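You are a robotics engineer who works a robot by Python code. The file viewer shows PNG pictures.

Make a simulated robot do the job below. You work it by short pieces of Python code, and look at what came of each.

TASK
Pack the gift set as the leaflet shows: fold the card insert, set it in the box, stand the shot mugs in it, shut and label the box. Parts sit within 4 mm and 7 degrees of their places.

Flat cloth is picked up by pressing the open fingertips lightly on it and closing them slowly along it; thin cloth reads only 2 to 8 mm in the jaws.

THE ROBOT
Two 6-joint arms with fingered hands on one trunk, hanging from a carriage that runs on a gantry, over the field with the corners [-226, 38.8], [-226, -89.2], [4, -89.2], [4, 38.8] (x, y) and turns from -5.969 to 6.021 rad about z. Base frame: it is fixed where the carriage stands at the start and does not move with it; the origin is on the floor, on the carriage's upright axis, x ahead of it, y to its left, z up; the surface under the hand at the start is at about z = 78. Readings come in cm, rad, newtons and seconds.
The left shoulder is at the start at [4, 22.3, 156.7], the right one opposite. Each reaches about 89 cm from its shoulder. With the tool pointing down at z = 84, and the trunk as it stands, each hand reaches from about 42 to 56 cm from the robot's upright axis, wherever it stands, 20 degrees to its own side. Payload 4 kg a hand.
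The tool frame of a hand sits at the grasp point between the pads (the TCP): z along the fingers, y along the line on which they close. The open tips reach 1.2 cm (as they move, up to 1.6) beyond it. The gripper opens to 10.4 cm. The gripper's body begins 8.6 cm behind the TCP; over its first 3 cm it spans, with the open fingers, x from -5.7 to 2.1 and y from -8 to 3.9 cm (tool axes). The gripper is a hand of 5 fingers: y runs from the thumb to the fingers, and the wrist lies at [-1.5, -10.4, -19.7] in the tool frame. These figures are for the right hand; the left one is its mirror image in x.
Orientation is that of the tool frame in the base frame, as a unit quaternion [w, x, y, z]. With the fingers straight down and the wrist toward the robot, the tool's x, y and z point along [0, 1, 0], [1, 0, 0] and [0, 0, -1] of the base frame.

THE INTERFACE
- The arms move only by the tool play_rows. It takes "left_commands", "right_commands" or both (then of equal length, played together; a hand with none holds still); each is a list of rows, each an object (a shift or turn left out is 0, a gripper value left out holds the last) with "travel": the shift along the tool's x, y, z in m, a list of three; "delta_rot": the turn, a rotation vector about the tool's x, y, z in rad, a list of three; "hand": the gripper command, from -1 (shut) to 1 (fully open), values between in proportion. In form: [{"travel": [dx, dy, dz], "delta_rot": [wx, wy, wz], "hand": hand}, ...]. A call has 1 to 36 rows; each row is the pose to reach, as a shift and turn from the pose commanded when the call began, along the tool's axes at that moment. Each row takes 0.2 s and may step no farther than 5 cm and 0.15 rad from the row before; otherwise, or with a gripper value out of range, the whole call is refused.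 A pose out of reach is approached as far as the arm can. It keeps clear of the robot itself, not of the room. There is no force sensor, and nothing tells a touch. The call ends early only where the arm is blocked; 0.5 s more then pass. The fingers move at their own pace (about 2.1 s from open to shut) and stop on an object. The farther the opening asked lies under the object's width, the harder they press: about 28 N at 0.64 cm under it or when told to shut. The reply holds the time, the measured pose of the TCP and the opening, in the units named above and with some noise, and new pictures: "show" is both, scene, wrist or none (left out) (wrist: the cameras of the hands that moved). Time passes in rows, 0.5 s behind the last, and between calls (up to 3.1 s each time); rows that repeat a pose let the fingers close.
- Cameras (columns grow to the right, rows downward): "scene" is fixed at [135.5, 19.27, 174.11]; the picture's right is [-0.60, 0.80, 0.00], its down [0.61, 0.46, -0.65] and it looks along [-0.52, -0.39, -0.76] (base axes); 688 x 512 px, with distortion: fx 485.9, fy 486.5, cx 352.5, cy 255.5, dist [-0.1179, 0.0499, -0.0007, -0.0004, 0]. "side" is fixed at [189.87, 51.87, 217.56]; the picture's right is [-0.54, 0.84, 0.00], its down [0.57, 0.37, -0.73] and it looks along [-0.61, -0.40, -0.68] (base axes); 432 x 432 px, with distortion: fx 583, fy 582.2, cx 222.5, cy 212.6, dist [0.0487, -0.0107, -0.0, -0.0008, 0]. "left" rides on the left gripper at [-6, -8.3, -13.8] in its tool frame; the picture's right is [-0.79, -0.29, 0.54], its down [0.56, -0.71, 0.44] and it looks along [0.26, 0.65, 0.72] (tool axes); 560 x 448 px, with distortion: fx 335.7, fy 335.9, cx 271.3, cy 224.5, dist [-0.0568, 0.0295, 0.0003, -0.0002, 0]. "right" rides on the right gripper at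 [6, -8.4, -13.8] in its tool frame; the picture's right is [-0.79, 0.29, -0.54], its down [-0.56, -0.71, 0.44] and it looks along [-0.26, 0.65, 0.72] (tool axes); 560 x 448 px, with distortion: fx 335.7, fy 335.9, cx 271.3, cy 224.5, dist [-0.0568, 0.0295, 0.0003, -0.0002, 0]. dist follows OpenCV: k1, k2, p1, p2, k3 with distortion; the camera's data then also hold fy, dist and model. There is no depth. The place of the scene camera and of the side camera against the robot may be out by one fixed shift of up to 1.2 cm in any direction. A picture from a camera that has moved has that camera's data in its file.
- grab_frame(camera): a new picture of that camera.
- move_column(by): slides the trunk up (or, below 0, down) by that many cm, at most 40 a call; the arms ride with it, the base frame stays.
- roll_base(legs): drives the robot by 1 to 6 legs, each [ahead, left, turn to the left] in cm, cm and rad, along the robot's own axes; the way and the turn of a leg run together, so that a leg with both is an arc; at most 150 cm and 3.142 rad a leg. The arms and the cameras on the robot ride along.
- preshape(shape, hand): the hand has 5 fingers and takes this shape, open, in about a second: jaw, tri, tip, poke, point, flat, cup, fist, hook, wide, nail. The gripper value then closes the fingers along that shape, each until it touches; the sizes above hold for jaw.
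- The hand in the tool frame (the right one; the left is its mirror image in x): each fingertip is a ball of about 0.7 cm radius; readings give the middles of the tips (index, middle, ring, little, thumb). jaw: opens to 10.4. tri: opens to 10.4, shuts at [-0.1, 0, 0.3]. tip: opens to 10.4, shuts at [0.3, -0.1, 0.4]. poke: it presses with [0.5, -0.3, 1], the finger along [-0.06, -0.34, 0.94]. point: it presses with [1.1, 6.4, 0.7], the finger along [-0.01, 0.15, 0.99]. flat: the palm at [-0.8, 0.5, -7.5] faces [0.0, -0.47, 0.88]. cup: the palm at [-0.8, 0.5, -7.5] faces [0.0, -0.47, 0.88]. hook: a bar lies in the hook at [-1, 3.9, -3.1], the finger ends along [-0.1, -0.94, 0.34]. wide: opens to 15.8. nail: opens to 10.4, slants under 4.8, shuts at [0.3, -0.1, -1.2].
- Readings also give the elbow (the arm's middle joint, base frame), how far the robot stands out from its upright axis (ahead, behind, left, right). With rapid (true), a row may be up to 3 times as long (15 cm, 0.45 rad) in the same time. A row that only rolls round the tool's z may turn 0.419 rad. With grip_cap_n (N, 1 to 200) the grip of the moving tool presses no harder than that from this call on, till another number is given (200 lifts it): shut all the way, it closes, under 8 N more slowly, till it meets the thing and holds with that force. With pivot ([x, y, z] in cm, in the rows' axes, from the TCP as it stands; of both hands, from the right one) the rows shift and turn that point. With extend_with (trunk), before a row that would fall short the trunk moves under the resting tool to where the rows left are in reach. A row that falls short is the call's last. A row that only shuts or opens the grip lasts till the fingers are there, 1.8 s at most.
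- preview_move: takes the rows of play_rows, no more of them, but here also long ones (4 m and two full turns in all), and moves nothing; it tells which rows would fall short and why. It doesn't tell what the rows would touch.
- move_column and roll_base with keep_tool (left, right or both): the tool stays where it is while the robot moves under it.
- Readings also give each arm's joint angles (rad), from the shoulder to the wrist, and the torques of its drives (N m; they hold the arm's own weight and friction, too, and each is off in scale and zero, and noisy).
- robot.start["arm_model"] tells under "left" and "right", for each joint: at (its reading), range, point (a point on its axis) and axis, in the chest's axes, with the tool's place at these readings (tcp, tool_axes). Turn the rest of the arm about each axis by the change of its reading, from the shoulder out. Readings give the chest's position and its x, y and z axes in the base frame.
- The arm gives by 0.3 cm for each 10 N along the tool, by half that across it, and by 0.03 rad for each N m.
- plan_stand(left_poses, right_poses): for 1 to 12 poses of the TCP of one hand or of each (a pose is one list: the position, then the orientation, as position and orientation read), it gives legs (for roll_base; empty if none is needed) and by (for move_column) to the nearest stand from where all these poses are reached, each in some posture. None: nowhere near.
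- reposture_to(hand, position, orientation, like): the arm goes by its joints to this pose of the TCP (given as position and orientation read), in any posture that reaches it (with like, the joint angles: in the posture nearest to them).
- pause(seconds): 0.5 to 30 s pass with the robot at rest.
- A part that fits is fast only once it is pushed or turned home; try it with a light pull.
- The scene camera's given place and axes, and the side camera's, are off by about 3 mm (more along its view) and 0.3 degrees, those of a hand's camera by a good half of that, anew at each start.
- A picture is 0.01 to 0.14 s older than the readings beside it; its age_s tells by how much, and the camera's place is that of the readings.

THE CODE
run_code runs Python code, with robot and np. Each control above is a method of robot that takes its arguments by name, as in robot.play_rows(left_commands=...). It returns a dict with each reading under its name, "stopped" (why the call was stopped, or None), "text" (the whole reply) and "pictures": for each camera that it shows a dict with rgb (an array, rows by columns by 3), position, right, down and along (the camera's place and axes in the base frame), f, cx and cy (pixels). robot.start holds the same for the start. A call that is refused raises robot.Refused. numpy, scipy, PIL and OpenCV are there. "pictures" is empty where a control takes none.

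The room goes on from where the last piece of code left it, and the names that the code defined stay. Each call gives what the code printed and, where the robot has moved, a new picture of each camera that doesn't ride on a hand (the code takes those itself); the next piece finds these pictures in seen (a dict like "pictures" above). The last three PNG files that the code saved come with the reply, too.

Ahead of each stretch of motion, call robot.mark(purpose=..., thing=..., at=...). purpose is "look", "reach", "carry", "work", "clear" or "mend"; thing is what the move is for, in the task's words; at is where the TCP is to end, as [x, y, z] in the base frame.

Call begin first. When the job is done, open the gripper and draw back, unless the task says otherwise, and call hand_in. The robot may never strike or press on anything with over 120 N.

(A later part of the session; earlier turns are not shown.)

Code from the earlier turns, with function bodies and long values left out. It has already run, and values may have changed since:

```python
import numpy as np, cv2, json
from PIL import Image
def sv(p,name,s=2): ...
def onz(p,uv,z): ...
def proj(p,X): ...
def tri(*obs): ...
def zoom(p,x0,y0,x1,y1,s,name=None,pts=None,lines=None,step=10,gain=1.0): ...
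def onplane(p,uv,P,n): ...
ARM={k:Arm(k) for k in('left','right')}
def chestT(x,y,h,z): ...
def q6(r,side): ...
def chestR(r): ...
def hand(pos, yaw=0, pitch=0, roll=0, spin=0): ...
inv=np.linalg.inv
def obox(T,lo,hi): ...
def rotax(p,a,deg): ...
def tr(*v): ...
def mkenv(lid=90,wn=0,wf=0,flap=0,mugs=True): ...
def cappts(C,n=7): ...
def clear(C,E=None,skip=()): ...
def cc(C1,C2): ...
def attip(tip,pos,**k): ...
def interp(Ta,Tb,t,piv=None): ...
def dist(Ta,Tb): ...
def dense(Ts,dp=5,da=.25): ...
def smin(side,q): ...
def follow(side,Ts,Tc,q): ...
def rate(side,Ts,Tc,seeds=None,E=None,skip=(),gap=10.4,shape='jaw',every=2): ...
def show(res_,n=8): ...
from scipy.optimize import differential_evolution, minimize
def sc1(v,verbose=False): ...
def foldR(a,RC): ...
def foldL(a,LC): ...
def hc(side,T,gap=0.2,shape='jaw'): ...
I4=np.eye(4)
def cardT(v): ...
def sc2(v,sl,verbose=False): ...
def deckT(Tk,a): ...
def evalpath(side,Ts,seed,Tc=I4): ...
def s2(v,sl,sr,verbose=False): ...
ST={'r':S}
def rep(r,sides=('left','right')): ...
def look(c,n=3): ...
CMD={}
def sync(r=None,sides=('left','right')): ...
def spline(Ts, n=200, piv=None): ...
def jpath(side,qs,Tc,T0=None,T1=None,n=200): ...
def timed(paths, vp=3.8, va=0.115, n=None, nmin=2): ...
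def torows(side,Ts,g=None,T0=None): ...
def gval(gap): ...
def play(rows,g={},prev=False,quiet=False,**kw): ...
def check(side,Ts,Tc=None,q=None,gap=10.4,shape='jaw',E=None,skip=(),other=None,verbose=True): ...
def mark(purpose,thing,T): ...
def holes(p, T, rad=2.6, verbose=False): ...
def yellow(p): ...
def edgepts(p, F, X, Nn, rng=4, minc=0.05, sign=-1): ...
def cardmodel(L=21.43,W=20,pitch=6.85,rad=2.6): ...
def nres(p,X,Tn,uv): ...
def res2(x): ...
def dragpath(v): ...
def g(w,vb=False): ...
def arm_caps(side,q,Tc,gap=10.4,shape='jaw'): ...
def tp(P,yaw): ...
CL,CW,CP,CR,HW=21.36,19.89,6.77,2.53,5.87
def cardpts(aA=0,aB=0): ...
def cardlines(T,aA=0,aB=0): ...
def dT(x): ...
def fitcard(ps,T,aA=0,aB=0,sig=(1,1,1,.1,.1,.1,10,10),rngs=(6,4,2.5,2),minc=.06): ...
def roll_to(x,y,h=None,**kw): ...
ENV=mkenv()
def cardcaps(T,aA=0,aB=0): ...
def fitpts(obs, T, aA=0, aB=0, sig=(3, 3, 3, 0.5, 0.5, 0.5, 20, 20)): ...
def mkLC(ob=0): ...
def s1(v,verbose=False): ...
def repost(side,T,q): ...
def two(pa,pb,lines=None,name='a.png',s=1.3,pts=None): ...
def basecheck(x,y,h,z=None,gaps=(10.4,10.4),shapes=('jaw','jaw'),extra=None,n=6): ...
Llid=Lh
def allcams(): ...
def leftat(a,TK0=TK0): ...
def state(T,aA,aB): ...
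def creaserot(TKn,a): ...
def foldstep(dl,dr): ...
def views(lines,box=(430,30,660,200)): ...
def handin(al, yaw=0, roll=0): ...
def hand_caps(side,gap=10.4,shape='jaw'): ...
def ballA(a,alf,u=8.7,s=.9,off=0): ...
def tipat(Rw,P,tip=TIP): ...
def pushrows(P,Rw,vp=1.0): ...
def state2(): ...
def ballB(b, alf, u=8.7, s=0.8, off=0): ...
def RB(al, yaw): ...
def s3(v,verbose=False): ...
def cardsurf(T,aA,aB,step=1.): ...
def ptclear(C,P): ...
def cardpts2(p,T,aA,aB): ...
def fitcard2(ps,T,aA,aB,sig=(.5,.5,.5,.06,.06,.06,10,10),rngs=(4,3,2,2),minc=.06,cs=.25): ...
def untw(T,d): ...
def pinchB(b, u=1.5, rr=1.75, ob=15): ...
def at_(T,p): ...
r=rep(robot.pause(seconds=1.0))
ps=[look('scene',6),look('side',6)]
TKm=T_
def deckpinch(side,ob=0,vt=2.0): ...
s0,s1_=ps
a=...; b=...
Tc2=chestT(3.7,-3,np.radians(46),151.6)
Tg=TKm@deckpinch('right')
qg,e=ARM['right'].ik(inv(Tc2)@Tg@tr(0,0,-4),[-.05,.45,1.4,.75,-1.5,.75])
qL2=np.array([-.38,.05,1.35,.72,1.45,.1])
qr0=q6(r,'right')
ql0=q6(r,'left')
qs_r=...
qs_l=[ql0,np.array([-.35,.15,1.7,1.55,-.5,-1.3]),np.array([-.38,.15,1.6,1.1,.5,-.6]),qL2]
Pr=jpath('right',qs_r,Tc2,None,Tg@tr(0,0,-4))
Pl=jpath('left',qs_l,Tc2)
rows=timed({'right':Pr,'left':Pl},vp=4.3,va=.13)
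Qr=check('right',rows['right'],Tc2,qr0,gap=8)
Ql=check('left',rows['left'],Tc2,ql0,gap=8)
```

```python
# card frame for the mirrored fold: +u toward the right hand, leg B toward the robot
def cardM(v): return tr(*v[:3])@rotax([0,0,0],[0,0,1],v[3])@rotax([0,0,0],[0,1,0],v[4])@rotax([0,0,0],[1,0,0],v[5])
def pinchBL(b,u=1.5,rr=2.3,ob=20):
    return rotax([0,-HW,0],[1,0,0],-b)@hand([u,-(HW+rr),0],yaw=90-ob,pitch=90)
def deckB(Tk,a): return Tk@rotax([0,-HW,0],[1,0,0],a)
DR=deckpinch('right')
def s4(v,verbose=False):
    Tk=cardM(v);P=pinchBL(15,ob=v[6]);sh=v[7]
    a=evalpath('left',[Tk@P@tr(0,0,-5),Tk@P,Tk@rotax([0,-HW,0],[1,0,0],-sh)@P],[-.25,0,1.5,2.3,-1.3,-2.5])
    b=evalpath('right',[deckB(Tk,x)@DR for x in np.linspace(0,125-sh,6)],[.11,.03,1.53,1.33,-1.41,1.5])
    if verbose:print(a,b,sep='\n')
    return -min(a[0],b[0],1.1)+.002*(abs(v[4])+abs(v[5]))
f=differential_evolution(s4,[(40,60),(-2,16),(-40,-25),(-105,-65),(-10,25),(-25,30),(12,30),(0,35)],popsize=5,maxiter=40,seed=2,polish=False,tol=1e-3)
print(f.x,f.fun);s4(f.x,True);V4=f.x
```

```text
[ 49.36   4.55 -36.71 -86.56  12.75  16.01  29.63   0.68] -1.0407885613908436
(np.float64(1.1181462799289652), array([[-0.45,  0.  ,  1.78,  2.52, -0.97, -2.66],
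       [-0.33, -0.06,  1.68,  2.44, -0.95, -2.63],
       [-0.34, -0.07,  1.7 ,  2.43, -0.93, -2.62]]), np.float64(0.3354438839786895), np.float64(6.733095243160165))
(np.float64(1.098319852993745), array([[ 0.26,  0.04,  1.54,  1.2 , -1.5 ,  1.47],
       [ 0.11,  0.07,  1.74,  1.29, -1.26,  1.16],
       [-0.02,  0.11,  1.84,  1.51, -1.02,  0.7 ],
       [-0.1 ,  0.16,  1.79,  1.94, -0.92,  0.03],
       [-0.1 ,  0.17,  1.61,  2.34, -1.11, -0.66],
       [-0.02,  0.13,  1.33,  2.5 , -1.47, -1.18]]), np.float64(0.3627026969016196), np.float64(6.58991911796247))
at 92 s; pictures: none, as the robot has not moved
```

```python
V4=np.array([48.5,4.5,-36.5,-86.5,12,16]);Tk4=cardM(V4);PB=pinchBL(15,rr=2.8,ob=28)
qLr,e=ARM['left'].ik(Tk4@PB@tr(-3,0,-9),[-.45,0,1.78,2.52,-.97,-2.66]);print(qLr,e)
mark('mend','card insert',Tg)
r=roll_to(3.7,-3,46);Tc=chestR(r)
qg,e=ARM['right'].ik(inv(Tc)@Tg@tr(0,0,-3.5),qg);qg2,e2=ARM['right'].ik(inv(Tc)@Tg@tr(0,0,-7),qg);print(qg,e,qg2,e2)
qs_r=[q6(r,'right'),np.array([-.3,.2,1.35,-.3,.8,.6]),np.array([-.27,.45,1.7,.25,-.25,.65]),np.array([-.08,.56,1.65,.68,-1.35,.72]),qg]
rows=timed({'right':jpath('right',qs_r,Tc,CMD['right'],Tg@tr(0,0,-3.5)),'left':jpath('left',[q6(r,'left'),qLr],Tc,CMD['left'])},vp=4.3,va=.13);n=len(rows['left'])
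Qr=check('right',rows['right'],gap=5);Ql=check('left',rows['left'],gap=8)
Ps=cardsurf(TKm,74,15)
print(min(cc(arm_caps('right',a,Tc),arm_caps('left',b,Tc)) for a,b in zip(Qr,Ql)),[ptclear(arm_caps('right',a,Tc,5),Ps)[0] for a in Qr])
_=play(rows,prev=True)
```

```text
[-0.61 -0.05  1.83  2.54 -1.06 -2.75] 0.0072959600901341065
t 95.0 stopped None base [3.26, -2.68, 0.808] chest [3.74, -2.95, 151.65]
left [25.42, 16.05, 113.62] [0.491, 0.656, 0.232, 0.524] gap 0.01 q [-0.24 -0.03  1.65  2.13 -1.66 -2.3 ]
right [26.26, 14.25, 100.94] [-0.11, -0.008, 0.745, 0.658] gap 10.15 q [-0.28 -0.1   0.87 -0.78  1.62  0.55]
[-0.    0.5   1.39  0.75 -1.58  0.71] 0.004391330679705174 [ 0.06  0.54  1.35  0.79 -1.62  0.69] 0.00137888729246843
right n 26 ikerr 0.00 margin 0.31 smin 0.6 maxstep 0.20 clear (1.3, 'th', 'card', 25) other None qend [-0.    0.5   1.39  0.75 -1.58  0.71]
left n 26 ikerr 0.02 margin 0.25 smin 8.1 maxstep 0.04 clear (23.9, 'elbow', 'tiki2', 24) other None qend [-0.61 -0.05  1.83  2.54 -1.06 -2.75]
(2.1, 'f0', 'th') [7.1, 6.9, 6.9, 7.0, 6.5, 6.2, 6.6, 7.7, 8.4, 10.3, 12.3, 14.0, 15.0, 14.7, 13.9, 12.7, 11.5, 10.4, 9.5, 8.6, 8.0, 7.5, 6.3, 4.8, 3.4, 2.9]
PREVIEW every row is in reach
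left fingertips at the last pose, as now bent (base frame): [[22.3, 21.5, 112.6], [21.7, 22.8, 113.1], [21.2, 24.0, 114.4], [19.5, 25.3, 114.7], [22.0, 19.9, 115.0]]
right fingertips at the last pose, as now bent (base frame): [[57.5, -6.1, 87.6], [57.4, -8.2, 87.3], [57.7, -10.3, 87.4], [58.9, -12.8, 88.6], [50.5, -7.8, 97.1]]
at 95 s; pictures: scene, side
```

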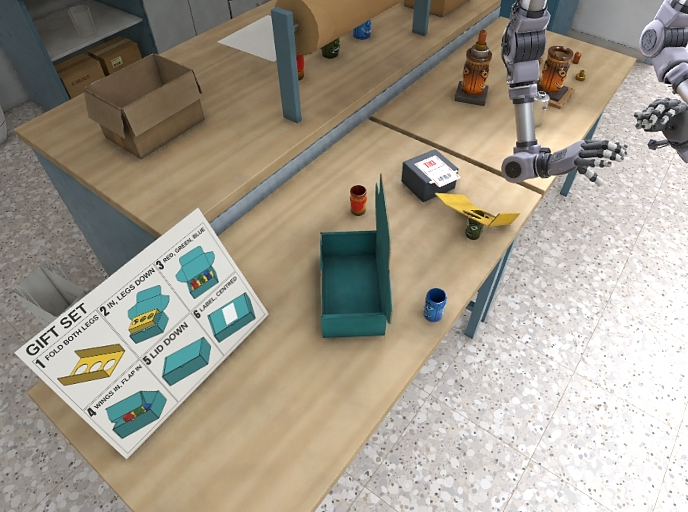

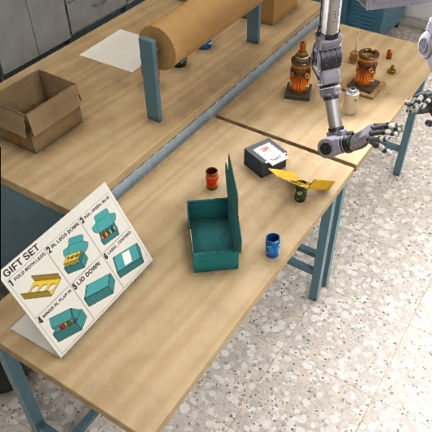

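```python
import inspect
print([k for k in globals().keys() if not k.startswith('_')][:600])
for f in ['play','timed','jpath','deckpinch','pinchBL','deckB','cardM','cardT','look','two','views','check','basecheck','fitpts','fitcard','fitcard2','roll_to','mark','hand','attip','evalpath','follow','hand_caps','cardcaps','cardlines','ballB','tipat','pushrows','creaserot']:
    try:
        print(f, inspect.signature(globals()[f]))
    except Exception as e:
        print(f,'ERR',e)
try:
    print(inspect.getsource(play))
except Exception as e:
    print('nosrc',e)
ps=allcams()
views(cardlines(TKm,74,15),None) if False else None
for p,nm in zip(ps,['scene','side','right','left']):
    print(nm,p['rgb'].shape)
from PIL import Image
Image.fromarray(ps[0]['rgb']).resize((1376,1024)).save('a_scene.png')
Image.fromarray(ps[2]['rgb']).save('a_right.png')
Image.fromarray(ps[3]['rgb']).save('a_left.png')
```

```text
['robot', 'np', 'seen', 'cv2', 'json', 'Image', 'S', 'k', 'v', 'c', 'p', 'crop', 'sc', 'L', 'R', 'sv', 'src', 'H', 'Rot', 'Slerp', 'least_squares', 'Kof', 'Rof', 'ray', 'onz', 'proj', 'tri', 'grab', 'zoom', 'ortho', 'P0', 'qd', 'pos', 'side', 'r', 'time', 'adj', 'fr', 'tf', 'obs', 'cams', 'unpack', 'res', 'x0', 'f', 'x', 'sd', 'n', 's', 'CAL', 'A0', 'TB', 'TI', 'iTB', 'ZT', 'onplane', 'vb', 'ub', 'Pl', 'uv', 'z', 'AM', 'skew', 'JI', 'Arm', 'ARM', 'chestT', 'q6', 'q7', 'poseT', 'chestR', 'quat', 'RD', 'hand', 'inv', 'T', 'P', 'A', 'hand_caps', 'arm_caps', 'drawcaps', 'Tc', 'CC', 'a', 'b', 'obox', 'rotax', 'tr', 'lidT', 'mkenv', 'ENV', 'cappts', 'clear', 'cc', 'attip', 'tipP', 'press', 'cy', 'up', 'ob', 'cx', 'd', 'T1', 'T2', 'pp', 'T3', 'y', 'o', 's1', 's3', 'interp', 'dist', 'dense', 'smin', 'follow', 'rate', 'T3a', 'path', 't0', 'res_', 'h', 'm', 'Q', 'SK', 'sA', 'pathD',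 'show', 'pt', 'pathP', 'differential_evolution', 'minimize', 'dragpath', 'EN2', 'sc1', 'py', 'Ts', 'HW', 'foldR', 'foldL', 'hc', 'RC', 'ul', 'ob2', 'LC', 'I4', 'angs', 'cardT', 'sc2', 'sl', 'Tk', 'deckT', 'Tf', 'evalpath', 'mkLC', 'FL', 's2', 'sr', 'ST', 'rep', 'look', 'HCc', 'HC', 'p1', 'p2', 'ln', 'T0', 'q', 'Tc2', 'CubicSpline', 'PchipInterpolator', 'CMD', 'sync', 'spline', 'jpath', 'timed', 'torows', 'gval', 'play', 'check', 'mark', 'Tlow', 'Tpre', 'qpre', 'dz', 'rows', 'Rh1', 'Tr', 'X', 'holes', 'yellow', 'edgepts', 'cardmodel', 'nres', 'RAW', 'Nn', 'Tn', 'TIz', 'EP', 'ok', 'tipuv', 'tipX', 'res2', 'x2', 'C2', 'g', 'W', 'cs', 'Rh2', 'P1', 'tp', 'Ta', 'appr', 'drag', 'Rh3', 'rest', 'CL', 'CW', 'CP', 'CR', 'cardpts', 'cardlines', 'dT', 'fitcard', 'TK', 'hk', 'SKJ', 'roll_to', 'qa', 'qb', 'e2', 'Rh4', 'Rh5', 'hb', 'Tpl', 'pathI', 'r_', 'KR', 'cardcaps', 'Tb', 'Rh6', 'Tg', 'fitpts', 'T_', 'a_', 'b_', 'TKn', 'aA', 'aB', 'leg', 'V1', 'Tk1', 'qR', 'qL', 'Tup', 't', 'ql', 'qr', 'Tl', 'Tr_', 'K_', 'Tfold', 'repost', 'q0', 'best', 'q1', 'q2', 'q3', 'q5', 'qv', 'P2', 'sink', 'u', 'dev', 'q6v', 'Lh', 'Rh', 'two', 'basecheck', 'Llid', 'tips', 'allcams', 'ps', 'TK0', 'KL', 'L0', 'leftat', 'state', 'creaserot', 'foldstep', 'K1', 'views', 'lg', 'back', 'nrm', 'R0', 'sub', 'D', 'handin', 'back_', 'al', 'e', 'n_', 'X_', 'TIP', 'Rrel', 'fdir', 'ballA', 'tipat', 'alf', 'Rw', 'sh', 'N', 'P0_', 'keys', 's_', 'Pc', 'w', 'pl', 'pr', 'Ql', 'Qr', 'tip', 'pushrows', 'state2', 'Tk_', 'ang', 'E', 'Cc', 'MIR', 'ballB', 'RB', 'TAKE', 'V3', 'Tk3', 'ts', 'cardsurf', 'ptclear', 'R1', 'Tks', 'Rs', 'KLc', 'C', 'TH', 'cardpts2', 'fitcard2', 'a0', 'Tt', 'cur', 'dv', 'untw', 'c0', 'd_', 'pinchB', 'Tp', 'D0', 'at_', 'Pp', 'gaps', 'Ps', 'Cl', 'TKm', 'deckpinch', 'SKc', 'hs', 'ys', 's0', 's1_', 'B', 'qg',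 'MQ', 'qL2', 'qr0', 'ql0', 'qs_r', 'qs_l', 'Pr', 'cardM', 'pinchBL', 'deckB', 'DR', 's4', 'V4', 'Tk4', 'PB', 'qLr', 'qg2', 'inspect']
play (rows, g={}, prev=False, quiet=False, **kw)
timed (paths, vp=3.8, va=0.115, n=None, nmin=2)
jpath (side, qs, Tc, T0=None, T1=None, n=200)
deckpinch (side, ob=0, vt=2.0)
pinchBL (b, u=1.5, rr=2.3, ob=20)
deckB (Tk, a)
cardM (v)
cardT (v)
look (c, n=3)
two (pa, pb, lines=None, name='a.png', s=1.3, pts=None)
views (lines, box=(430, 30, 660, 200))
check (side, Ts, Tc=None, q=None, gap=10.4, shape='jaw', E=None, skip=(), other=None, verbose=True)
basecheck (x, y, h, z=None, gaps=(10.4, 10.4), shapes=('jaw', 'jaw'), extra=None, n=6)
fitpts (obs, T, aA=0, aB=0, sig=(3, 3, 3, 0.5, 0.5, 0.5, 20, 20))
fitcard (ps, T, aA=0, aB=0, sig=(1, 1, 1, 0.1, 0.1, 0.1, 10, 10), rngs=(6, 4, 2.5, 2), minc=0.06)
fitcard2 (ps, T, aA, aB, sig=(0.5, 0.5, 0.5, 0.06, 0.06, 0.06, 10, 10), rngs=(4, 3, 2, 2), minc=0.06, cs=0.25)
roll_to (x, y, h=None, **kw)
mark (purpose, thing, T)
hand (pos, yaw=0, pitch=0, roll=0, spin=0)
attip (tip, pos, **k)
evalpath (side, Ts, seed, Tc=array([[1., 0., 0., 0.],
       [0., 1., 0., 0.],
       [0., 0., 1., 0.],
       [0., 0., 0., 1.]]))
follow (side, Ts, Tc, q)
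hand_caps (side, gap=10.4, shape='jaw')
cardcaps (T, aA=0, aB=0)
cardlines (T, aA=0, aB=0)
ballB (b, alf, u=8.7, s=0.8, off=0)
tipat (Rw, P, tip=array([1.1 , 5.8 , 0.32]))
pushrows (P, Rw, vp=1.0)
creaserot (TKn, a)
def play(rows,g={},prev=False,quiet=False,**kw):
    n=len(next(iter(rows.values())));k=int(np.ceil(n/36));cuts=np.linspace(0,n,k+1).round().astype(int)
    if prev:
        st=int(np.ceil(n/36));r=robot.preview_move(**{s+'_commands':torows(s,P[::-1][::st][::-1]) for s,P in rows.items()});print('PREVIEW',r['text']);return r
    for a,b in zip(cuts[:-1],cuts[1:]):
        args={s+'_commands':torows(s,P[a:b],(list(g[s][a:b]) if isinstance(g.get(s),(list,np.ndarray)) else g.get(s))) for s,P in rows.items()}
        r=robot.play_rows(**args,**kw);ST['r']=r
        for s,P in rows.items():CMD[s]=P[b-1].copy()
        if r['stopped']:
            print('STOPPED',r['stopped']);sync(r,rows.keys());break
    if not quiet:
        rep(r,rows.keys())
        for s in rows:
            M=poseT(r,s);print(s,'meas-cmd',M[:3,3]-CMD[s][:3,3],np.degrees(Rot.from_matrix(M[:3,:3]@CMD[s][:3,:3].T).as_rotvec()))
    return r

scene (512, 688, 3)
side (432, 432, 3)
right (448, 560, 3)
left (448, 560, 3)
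at 95 s; pictures: a_scene.png, a_right.png, a_left.png
```

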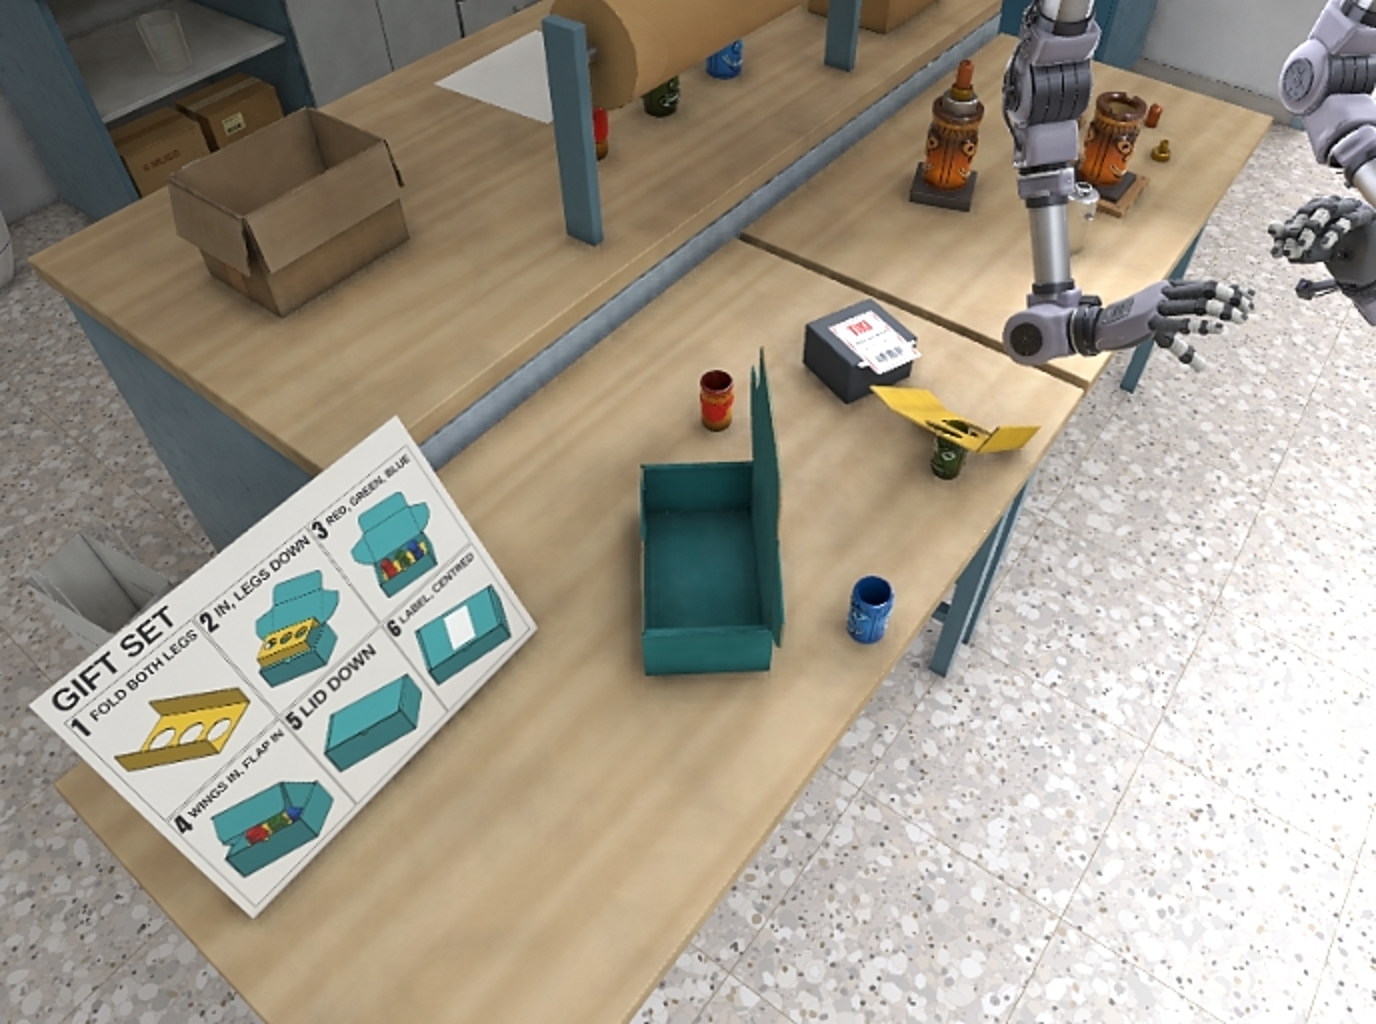

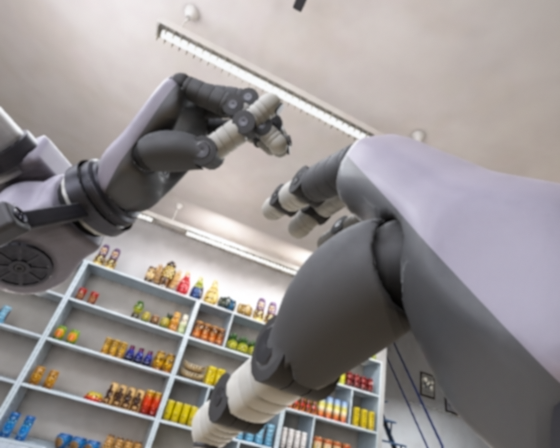

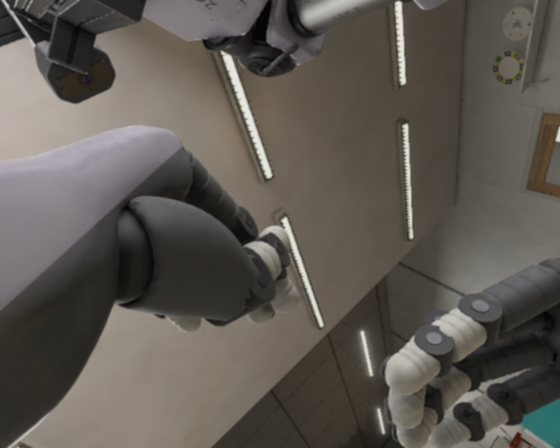

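```python
print(len(rows['right']),len(rows['left']))
Qr=check('right',rows['right'],gap=5);Ql=check('left',rows['left'],gap=5)
Tc=chestR(ST['r'])
for i in range(0,26,2):
    print(i,np.round(rows['right'][i][:3,3],1),np.round(Qr[i],2),np.round(rows['left'][i][:3,3],1),cc(arm_caps('right',Qr[i],Tc,10.4-6.4*i/25),arm_caps('left',Ql[i],Tc,min(4,i))),clear(arm_caps('right',Qr[i],Tc,10.4-6.4*i/25))[0])
zoom(ps[0],420,170,540,260,9,'b.png',lines=cardlines(TKm,74,15),step=20)
uv=proj(ps[1],TKm[:3,3]);print(uv)
zoom(ps[1],uv[0]-45,uv[1]-35,uv[0]+45,uv[1]+35,11,'c.png',lines=cardlines(TKm,74,15),step=20)
```

```text
26 26
right n 26 ikerr 0.00 margin 0.31 smin 0.6 maxstep 0.20 clear (1.3, 'th', 'card', 25) other None qend [-0.    0.5   1.39  0.75 -1.58  0.71]
left n 26 ikerr 0.02 margin 0.25 smin 8.1 maxstep 0.04 clear (23.9, 'elbow', 'tiki2', 24) other None qend [-0.61 -0.05  1.83  2.54 -1.06 -2.75]
0 [ 27.7  14.1 100.9] [-0.28 -0.09  0.89 -0.76  1.59  0.55] [ 25.4  16.1 113.7] (4.8, 'f0', 'th') (5.6, 'wristB', 'card')
2 [ 35.4  13.3 101.2] [-0.29 -0.01  1.02 -0.64  1.39  0.57] [ 25.5  16.3 114. ] (9.2, 'f0', 'th') (4.5, 'wristB', 'card')
4 [ 43.6  12.1 102.4] [-0.3   0.08  1.16 -0.51  1.17  0.58] [ 25.5  16.6 114.2] (16.4, 'f0', 'th') (4.2, 'wristB', 'card')
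6 [ 51.6  10.4 104.1] [-0.3   0.17  1.3  -0.36  0.9   0.6 ] [ 25.5  17.1 114.5] (24.3, 'f0', 'th') (4.6, 'wristB', 'card')
8 [ 59.4   8.4 105.9] [-0.3   0.27  1.46 -0.16  0.55  0.61] [ 25.3  17.7 114.7] (26.8, 'cam', 'f0') (6.9, 'wristA', 'card')
10 [ 64.6   7.  107.3] [-0.29  0.37  1.62  0.04  0.16  0.64] [ 25.1  18.4 114.8] (28.8, 'wristA', 'f0') (11.4, 'wristA', 'card')
12 [ 66.2   5.4 105.3] [-0.27  0.43  1.69  0.2  -0.15  0.64] [ 24.7  19.1 114.8] (30.0, 'wristA', 'f0') (14.3, 'wristA', 'card')
14 [ 66.    3.1 101.6] [-0.26  0.47  1.7   0.32 -0.4   0.66] [ 24.4  19.5 114.7] (31.5, 'wristA', 'f0') (13.0, 'th', 'card')
16 [65.1  1.  98.8] [-0.22  0.5   1.69  0.42 -0.67  0.68] [ 24.1  20.  114.5] (33.1, 'wristA', 'f0') (10.9, 'th', 'card')
18 [63.5 -1.  97.3] [-0.17  0.53  1.68  0.53 -0.94  0.7 ] [ 23.7  20.5 114.3] (34.8, 'wristA', 'f0') (9.2, 'th', 'card')
20 [61.2 -2.8 97.1] [-0.11  0.56  1.66  0.63 -1.22  0.72] [ 23.2  21.  114. ] (35.0, 'upper', 'upper') (8.0, 'th', 'card')
22 [58.2 -4.8 96. ] [-0.05  0.54  1.58  0.71 -1.45  0.72] [ 22.6  21.5 113.7] (35.0, 'upper', 'upper') (5.9, 'th', 'card')
24 [54.8 -7.1 92.8] [-0.01  0.5   1.42  0.75 -1.56  0.71] [ 22.3  21.8 113.4] (35.0, 'upper', 'upper') (2.0, 'th', 'card')
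[303.58 182.96]
at 95 s; pictures: b.png, c.png
```

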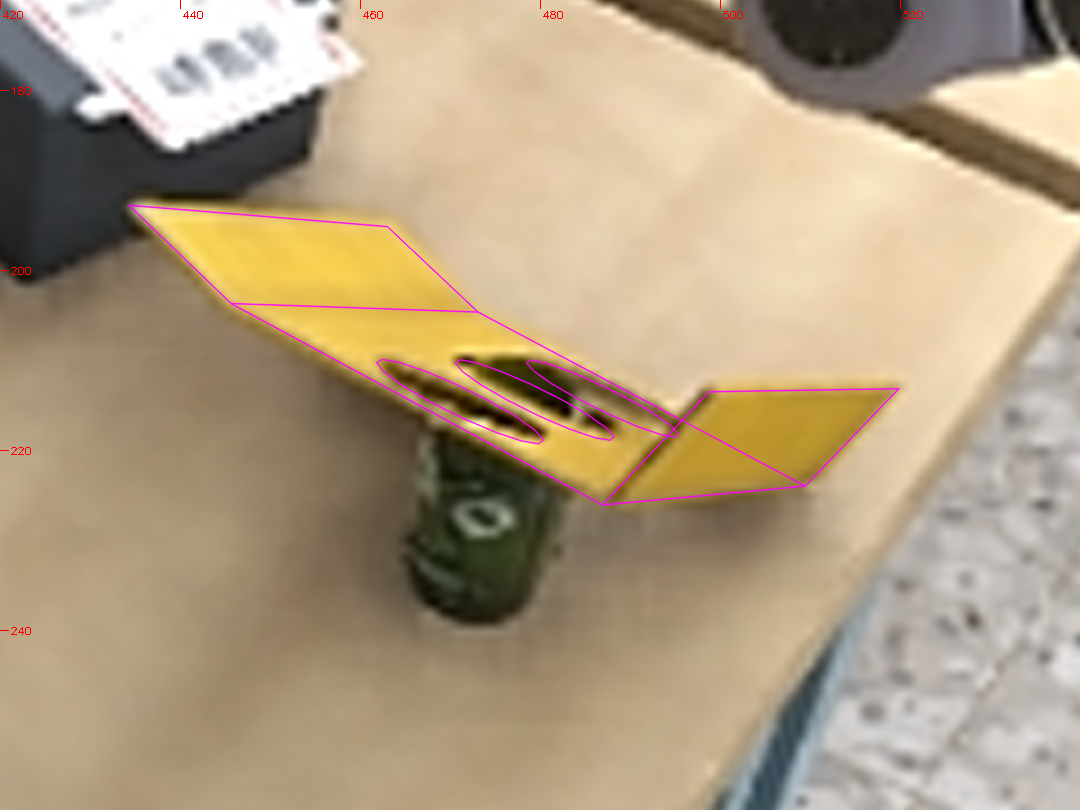

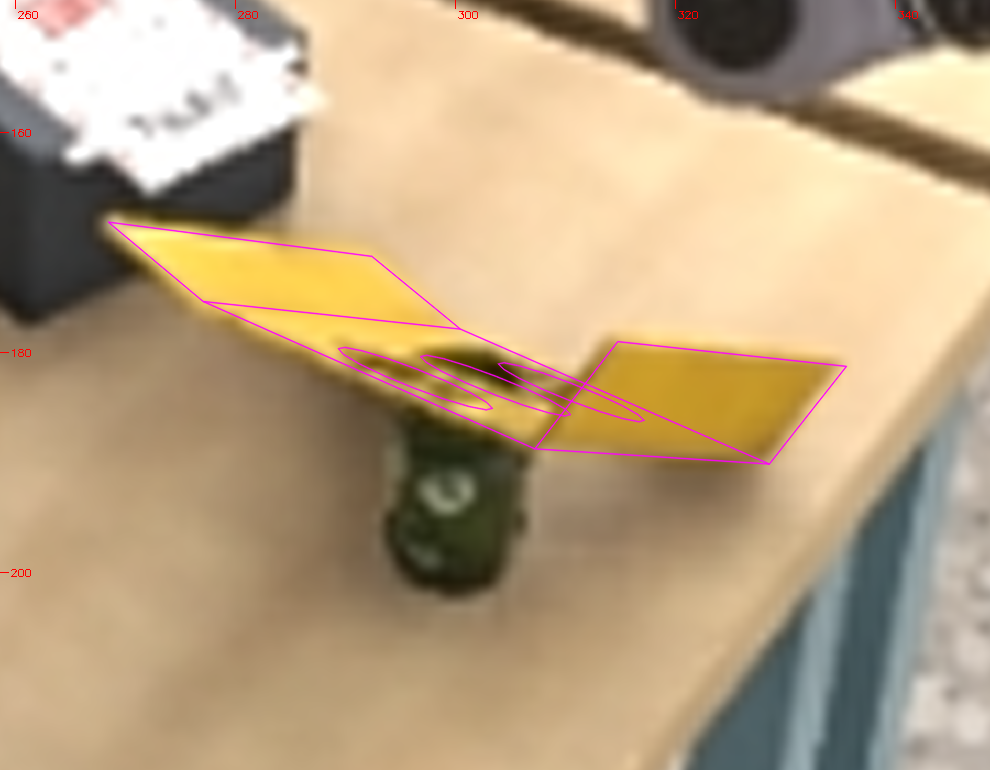

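```python
mark('mend','card insert',Tg)
r=play(rows,g={'right':list(np.linspace(1,gval(4.5),26)),'left':gval(4.5)})
ps=allcams()
zoom(ps[2],0,0,560,448,2,'a.png',lines=cardlines(TKm,74,15),step=40)
zoom(ps[0],400,100,620,280,5,'b.png',lines=cardlines(TKm,74,15),step=20)
```

```text
t 100.6 stopped None base [3.26, -2.69, 0.808] chest [3.73, -2.95, 151.65]
right [54.21, -7.52, 92.44] [-0.345, 0.624, 0.637, -0.292] gap 4.55 q [ 0.    0.5   1.39  0.76 -1.58  0.7 ]
left [22.15, 21.75, 113.26] [0.324, 0.468, 0.566, 0.597] gap 4.51 q [-0.61 -0.06  1.82  2.54 -1.07 -2.75]
right meas-cmd [ 0.02 -0.05  0.09] [-0.18 -0.01 -0.03]
left meas-cmd [-0.05 -0.13 -0.12] [ 0.12 -0.24 -0.12]
at 101 s; pictures: scene, side, a.png, b.png
```

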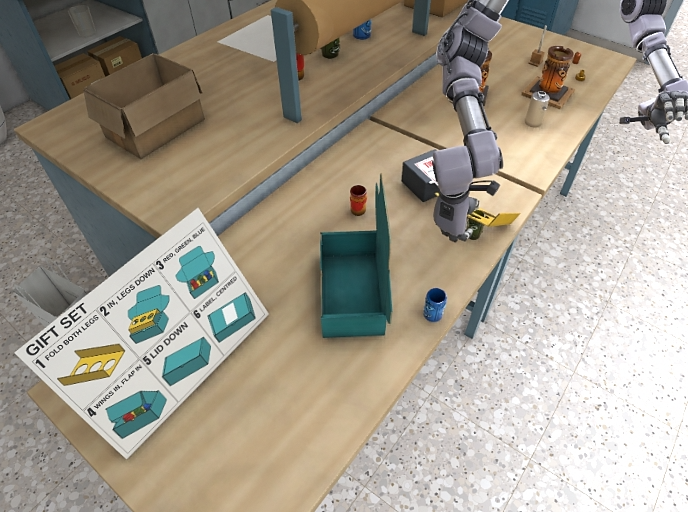

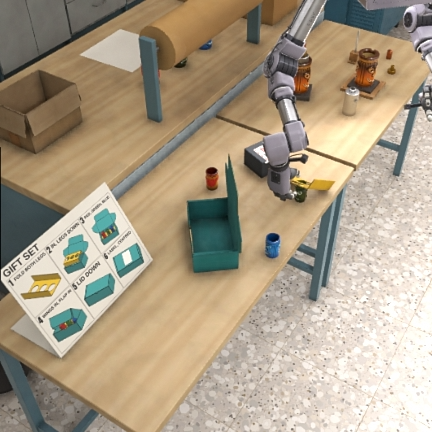

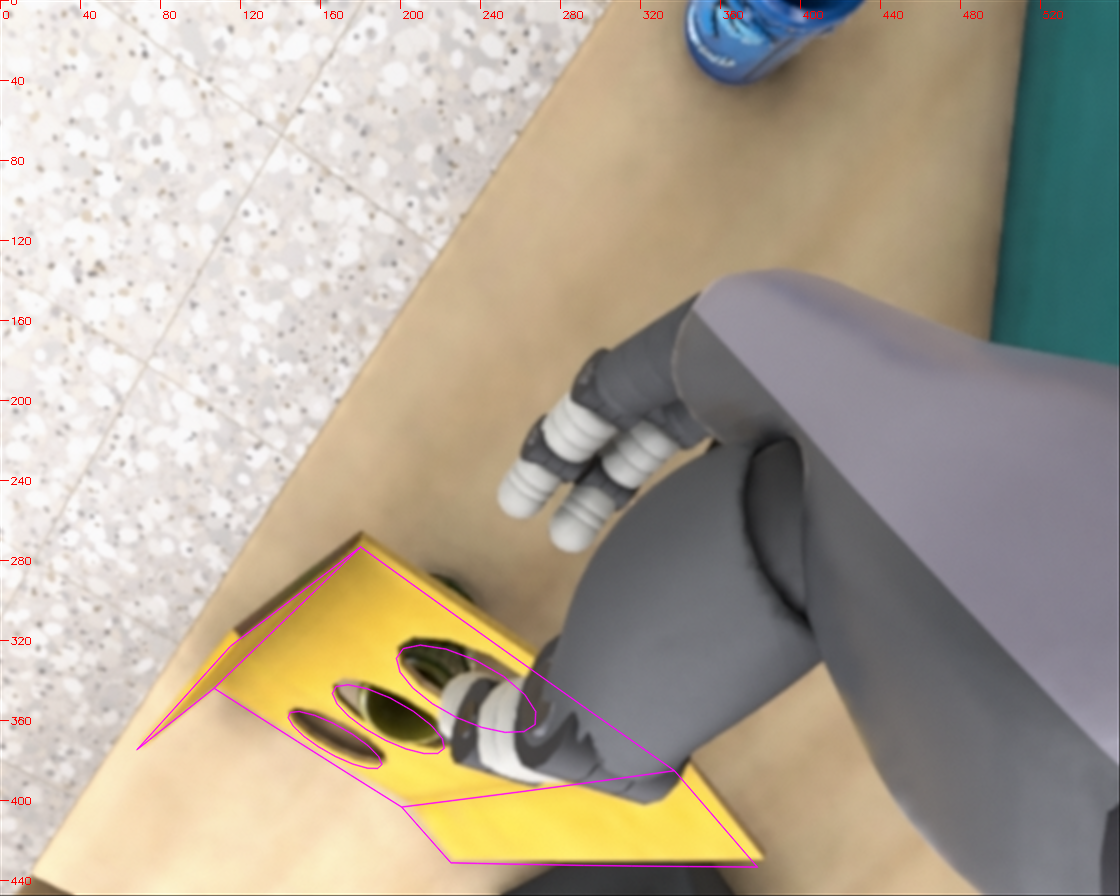

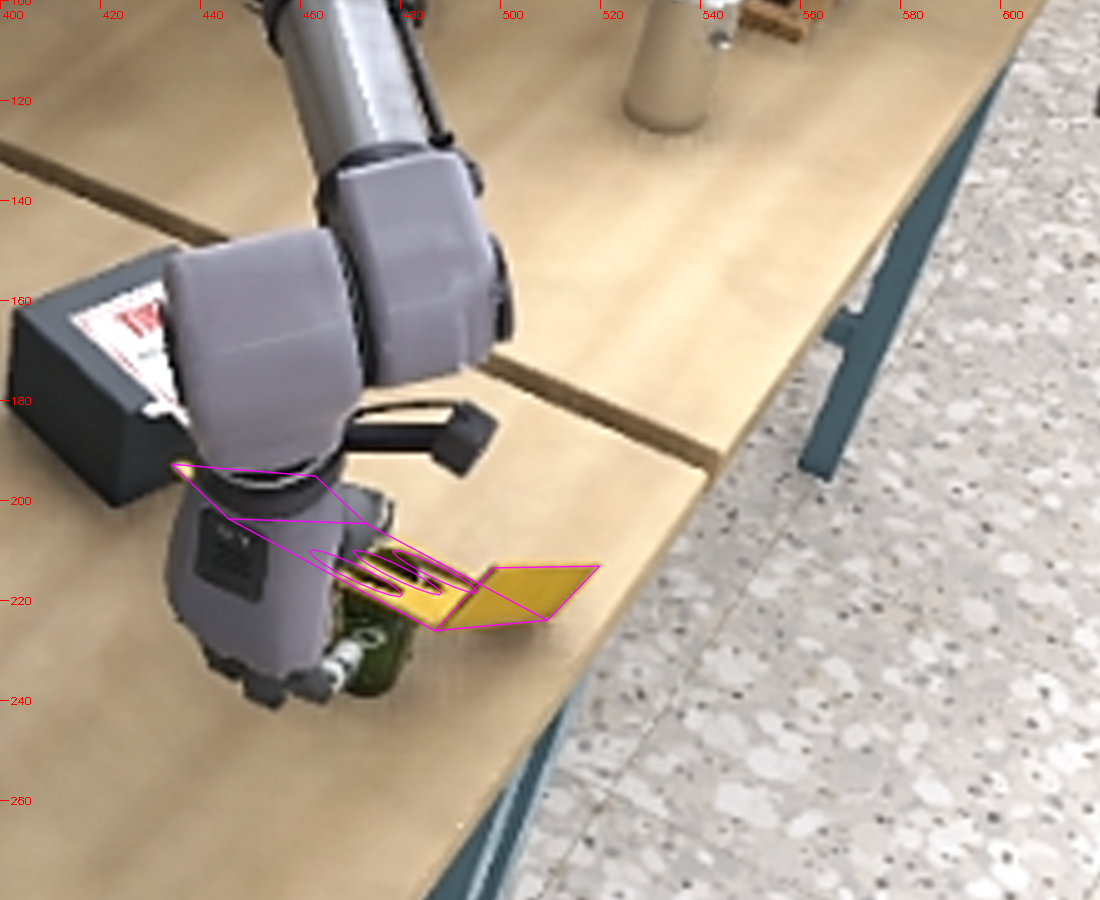

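```python
obs=[(ps[2],('c',1,1),np.array([362,536])/2),(ps[2],('e',1,1),np.array([235,634])/2),(ps[2],('e',-1,1),np.array([138,749])/2),(ps[2],('e',1,-1),np.array([764,859])/2),(ps[2],('e',-1,-1),np.array([451,861])/2),(ps[2],('c',-1,-1),np.array([402,804])/2),
(ps[0],('e',1,-1),np.array([420+128/9,170+205/9])),(ps[0],('e',1,1),np.array([420+708/9,170+389/9])),(ps[0],('e',-1,1),np.array([420+900/9,170+388/9])),(ps[0],('c',1,1),np.array([420+604/9,170+505/9])),(ps[0],('c',-1,1),np.array([420+807/9,170+487/9])),(ps[0],('e',-1,-1),np.array([420+390/9,170+219/9]))]
T_,a_,b_=fitpts(obs,TKm,74,15)
print(np.round(inv(TKm)@T_,3))
T2_,a2,b2=fitcard([ps[0],ps[1],ps[2]],T_,a_,b_,sig=(.3,.3,.3,.03,.03,.03,3,3),rngs=(3,2,2))[:3]
print(np.round(inv(TKm)@T2_,3),a2,b2)
zoom(ps[2],40,240,400,448,3.2,'a.png',lines=cardlines(T2_,a2,b2),step=40)
print(np.round(inv(T2_)@Tg,2))
```

```text
pts res [ 0.4 -0.6 -0.3  0.8 -0.7 -0.2 -0.5  0.1  0.3  0.3  0.3  0.2 -0.2  0.7 -0.4  0.9 -0.4 -0.  -0.4  0.9 -0.2  0.  -0.4  0.9] legs [74.87 16.26]
[[ 1.   -0.    0.01  0.34]
 [ 0.    1.   -0.01  0.12]
 [-0.01  0.01  1.   -0.1 ]
 [ 0.    0.    0.    1.  ]]
fit n [32, 33, 58] rms 0.57 d [ 0.34 -0.18  0.11] [ 0.96 -0.67  0.13] legs [70.57 16.49]
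[[ 1.   -0.   -0.    0.68]
 [ 0.    1.   -0.02 -0.06]
 [ 0.    0.02  1.    0.01]
 [ 0.    0.    0.    1.  ]] 70.5718334925785 16.489790930234076
[[ 0.   -0.   -1.    8.98]
 [ 1.    0.07  0.    2.02]
 [ 0.07 -1.    0.   -0.09]
 [ 0.    0.    0.    1.  ]]
at 101 s; pictures: a.png
```

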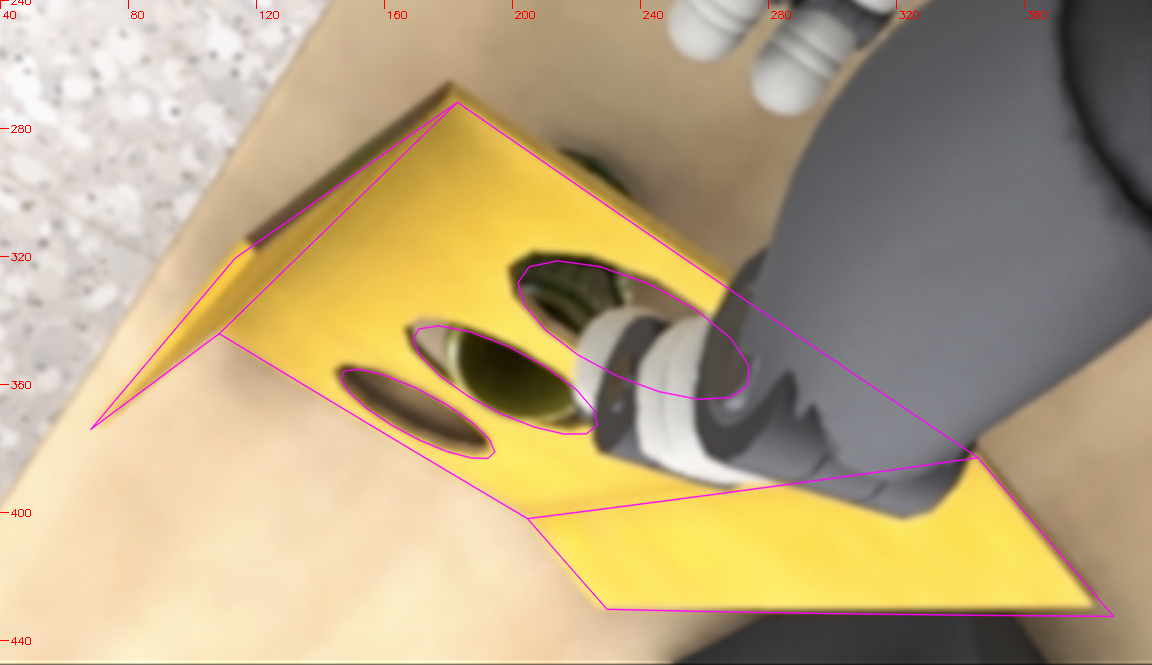

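```python
TKm2=T_.copy();Tg=TKm2@deckpinch('right')
print(V4,np.round(Tk4,2))
E0={k:v for k,v in ENV.items() if k!='card'}
ENV=E0
PB=pinchBL(16,rr=2.8,ob=28)
qR4,e=ARM['right'].ik(Tk4@DR,np.array([0.26,0.04,1.54,1.2,-1.5,1.47]));print(qR4,e)
qL4,e=ARM['left'].ik(Tk4@PB,np.array([-0.33,-0.06,1.68,2.44,-0.95,-2.63]));print(qL4,e)
QF=[]
q=qR4
for a in range(0,161,20):
    q,e=ARM['right'].ik(deckB(Tk4,a)@DR,q);QF.append(q)
    print(a,np.round(q,2),round(e,2),round(smin('right',q),1),cc(arm_caps('right',q,I4,.2),arm_caps('left',qL4,I4,.2)),np.round((deckB(Tk4,a)@DR)[:3,3],1),np.round(deckB(Tk4,a)[:3,2],2))
for (x,y,h) in[(3.7,-3,0),(3.7,-3,-10),(3.7,-3,-20),(3.7,-15,0),(3.7,-15,-10),(3.7,-25,0),(3.7,-25,10)]:
    Tc=chestT(x,y,np.radians(h),151.65)
    c=min(clear(arm_caps('right',q,Tc,.2))[0] for q in QF);c2=clear(arm_caps('left',qL4,Tc,.2))[0]
    print(x,y,h,c,c2,np.round((Tc@Tk4)[:3,3],1),np.round(proj(ps[0],(Tc@Tk4)[:3,3])))
```

```text
[ 48.5   4.5 -36.5 -86.5  12.   16. ] [[  0.06   0.96  -0.26  48.5 ]
 [ -0.98   0.    -0.22   4.5 ]
 [ -0.21   0.27   0.94 -36.5 ]
 [  0.     0.     0.     1.  ]]
[ 0.24  0.04  1.6   1.19 -1.51  1.49] 0.016965423501198226
[-0.38 -0.09  1.72  2.46 -0.94 -2.66] 0.00011579013185257605
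0 [ 0.24  0.04  1.6   1.19 -1.51  1.49] 0.02 9.3 (9.3, 'f3', 'f0') [ 51.   -4.9 -38. ] [-0.26 -0.22  0.94]
20 [ 0.12  0.06  1.76  1.24 -1.32  1.25] 0.02 8.8 (9.2, 'f3', 'f0') [ 49.8  -5.5 -35.6] [-0.58 -0.2   0.79]
40 [ 0.    0.09  1.86  1.38 -1.11  0.92] 0.0 7.8 (8.9, 'f2', 'f0') [ 47.9  -6.  -33.7] [-0.82 -0.17  0.55]
60 [-0.09  0.13  1.88  1.64 -0.95  0.47] 0.0 6.7 (8.4, 'f2', 'f0') [ 45.4  -6.4 -32.6] [-0.97 -0.11  0.24]
80 [-0.14  0.17  1.81  2.02 -0.93 -0.12] 0.0 6.8 (7.9, 'f2', 'f0') [ 42.7  -6.6 -32.4] [-0.99 -0.04 -0.1 ]
100 [-0.13  0.18  1.65  2.33 -1.1  -0.67] 0.0 8.1 (7.3, 'f2', 'f0') [ 40.1  -6.6 -33.2] [-0.9   0.04 -0.43]
120 [-0.07  0.15  1.44  2.48 -1.38 -1.09] 0.0 8.3 (6.8, 'f2', 'f0') [ 37.8  -6.4 -34.7] [-0.7   0.11 -0.7 ]
140 [ 0.04  0.11  1.19  2.51 -1.69 -1.46] 0.0 7.5 (6.5, 'f2', 'f0') [ 36.3  -6.  -37. ] [-0.42  0.16 -0.89]
160 [ 0.21  0.08  0.87  2.43 -2.01 -1.83] 0.21 5.4 (6.3, 'f2', 'f0') [ 35.6  -5.5 -39.6] [-0.08  0.2  -0.98]
3.7 -3 0 (6.8, 'wristB', 'printer') (24.0, 'cam', 'green') [ 52.2   1.5 115.2] [535. 151.]
3.7 -3 -10 (6.8, 'wristB', 'printer') (22.6, 'cam', 'green') [ 52.2  -7.  115.2] [496. 135.]
3.7 -3 -20 (7.2, 'wristB', 'printer') (20.4, 'wristB', 'green') [ 50.8 -15.4 115.2] [463. 117.]
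3.7 -15 0 (7.4, 'wristB', 'printer') (19.1, 'cam', 'printer') [ 52.2 -10.5 115.2] [481. 129.]
3.7 -15 -10 (9.0, 'wristB', 'printer') (17.6, 'cam', 'printer') [ 52.2 -19.  115.2] [445. 114.]
3.7 -25 0 (4.0, 'elbow', 'roll') (16.6, 'wristB', 'printer') [ 52.2 -20.5 115.2] [439. 112.]
3.7 -25 10 (4.9, 'elbow', 'roll') (17.8, 'cam', 'printer') [ 50.7 -12.1 115.2] [477. 122.]
at 101 s; pictures: none, as the robot has not moved
```

```python
Tc=chestR(ST['r']);HF=-10
TcF=chestT(Tc[0,3],Tc[1,3],np.radians(HF),Tc[2,3])
TF=TcF@Tk4@DR
path=spline([Tg,tr(0,0,4)@Tg,interp(Tg,TF,.35)*1.0@I4,TF],120)
path=spline([Tg,tr(0,0,5)@Tg,tr(0,0,5)@interp(Tg,TF,.3),TF],120)
rowsL=timed({'right':path})
Q=check('right',rowsL['right'],gap=.2)
print(np.round(Q[::3],2))
print([clear(cardcaps(T@inv(DR),75,16))[0] for T in rowsL['right'][::2]])
q=Q[-1]
for h in np.linspace(46,HF,8):
    T_c=chestT(Tc[0,3],Tc[1,3],np.radians(h),Tc[2,3]);q,e=ARM['right'].ik(inv(T_c)@TF,q)
    CL_=arm_caps('left',q6(ST['r'],'left'),T_c,4.5)
    print(round(h),np.round(q,2),round(e,2),clear(arm_caps('right',q,T_c,.2))[0],clear(CL_)[0],cc(CL_,cardcaps(TF@inv(DR),75,16)))
```

```text
right n 19 ikerr 29.88 margin 0.00 smin 1.0 maxstep 0.52 clear (5.1, 'palm', 'flap', 11) other None qend [-1.15  1.61  1.05  2.86 -1.29  0.1 ]
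[[-0.05  0.47  1.45  0.74 -1.57  0.73]
 [-0.24  0.75  1.74  1.11 -1.47  1.02]
 [-0.54  1.09  1.81  1.58 -0.96  1.14]
 [-0.92  1.52  1.73  2.7  -0.5   0.52]
 [-1.14  1.61  1.42  2.86 -0.85  0.03]
 [-1.15  1.62  1.19  2.86 -1.13  0.03]
 [-1.15  1.61  1.05  2.86 -1.29  0.1 ]]
[(1.3, 'card', 'printer'), (2.1, 'card', 'printer'), (6.4, 'card', 'printer'), (10.1, 'card', 'green'), (13.1, 'card', 'green'), (16.5, 'card', 'green'), (16.0, 'card', 'flap'), (15.0, 'card', 'flap'), (14.4, 'card', 'flap'), (14.2, 'card', 'flap')]
46 [-1.15  1.61  1.05  2.86 -1.28  0.1 ] 29.85 (12.8, 'f0', 'flap') (24.0, 'elbow', 'tiki2') (24.9, 'f0', 'card')
38 [-1.15  1.61  1.29  2.86 -1.1   0.14] 29.23 (13.5, 'wristB', 'roll') (26.0, 'cam', 'table') (20.7, 'f0', 'card')
30 [-0.74  1.32  1.74  2.86 -0.51  0.45] 8.81 (11.4, 'f0', 'flap') (25.6, 'cam', 'table') (16.6, 'f0', 'card')
22 [-0.48  1.03  1.93  2.18 -0.5   1.31] 0.0 (8.8, 'elbow', 'roll') (25.2, 'cam', 'table') (12.9, 'f0', 'card')
14 [-0.23  0.71  1.9   1.7  -0.85  1.59] 0.0 (11.4, 'elbow', 'roll') (24.8, 'cam', 'table') (10.2, 'f0', 'card')
6 [-0.04  0.45  1.83  1.49 -1.14  1.61] 0.0 (12.1, 'f0', 'flap') (24.5, 'cam', 'table') (8.3, 'f2', 'card')
-2 [ 0.12  0.23  1.72  1.33 -1.36  1.57] 0.0 (12.1, 'f0', 'flap') (24.0, 'wristB', 'table') (7.1, 'f2', 'card')
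-10 [ 0.24  0.04  1.6   1.19 -1.51  1.49] 0.0 (12.1, 'f0', 'flap') (23.3, 'wristB', 'table') (6.7, 'f2', 'card')
at 101 s; pictures: none, as the robot has not moved
```

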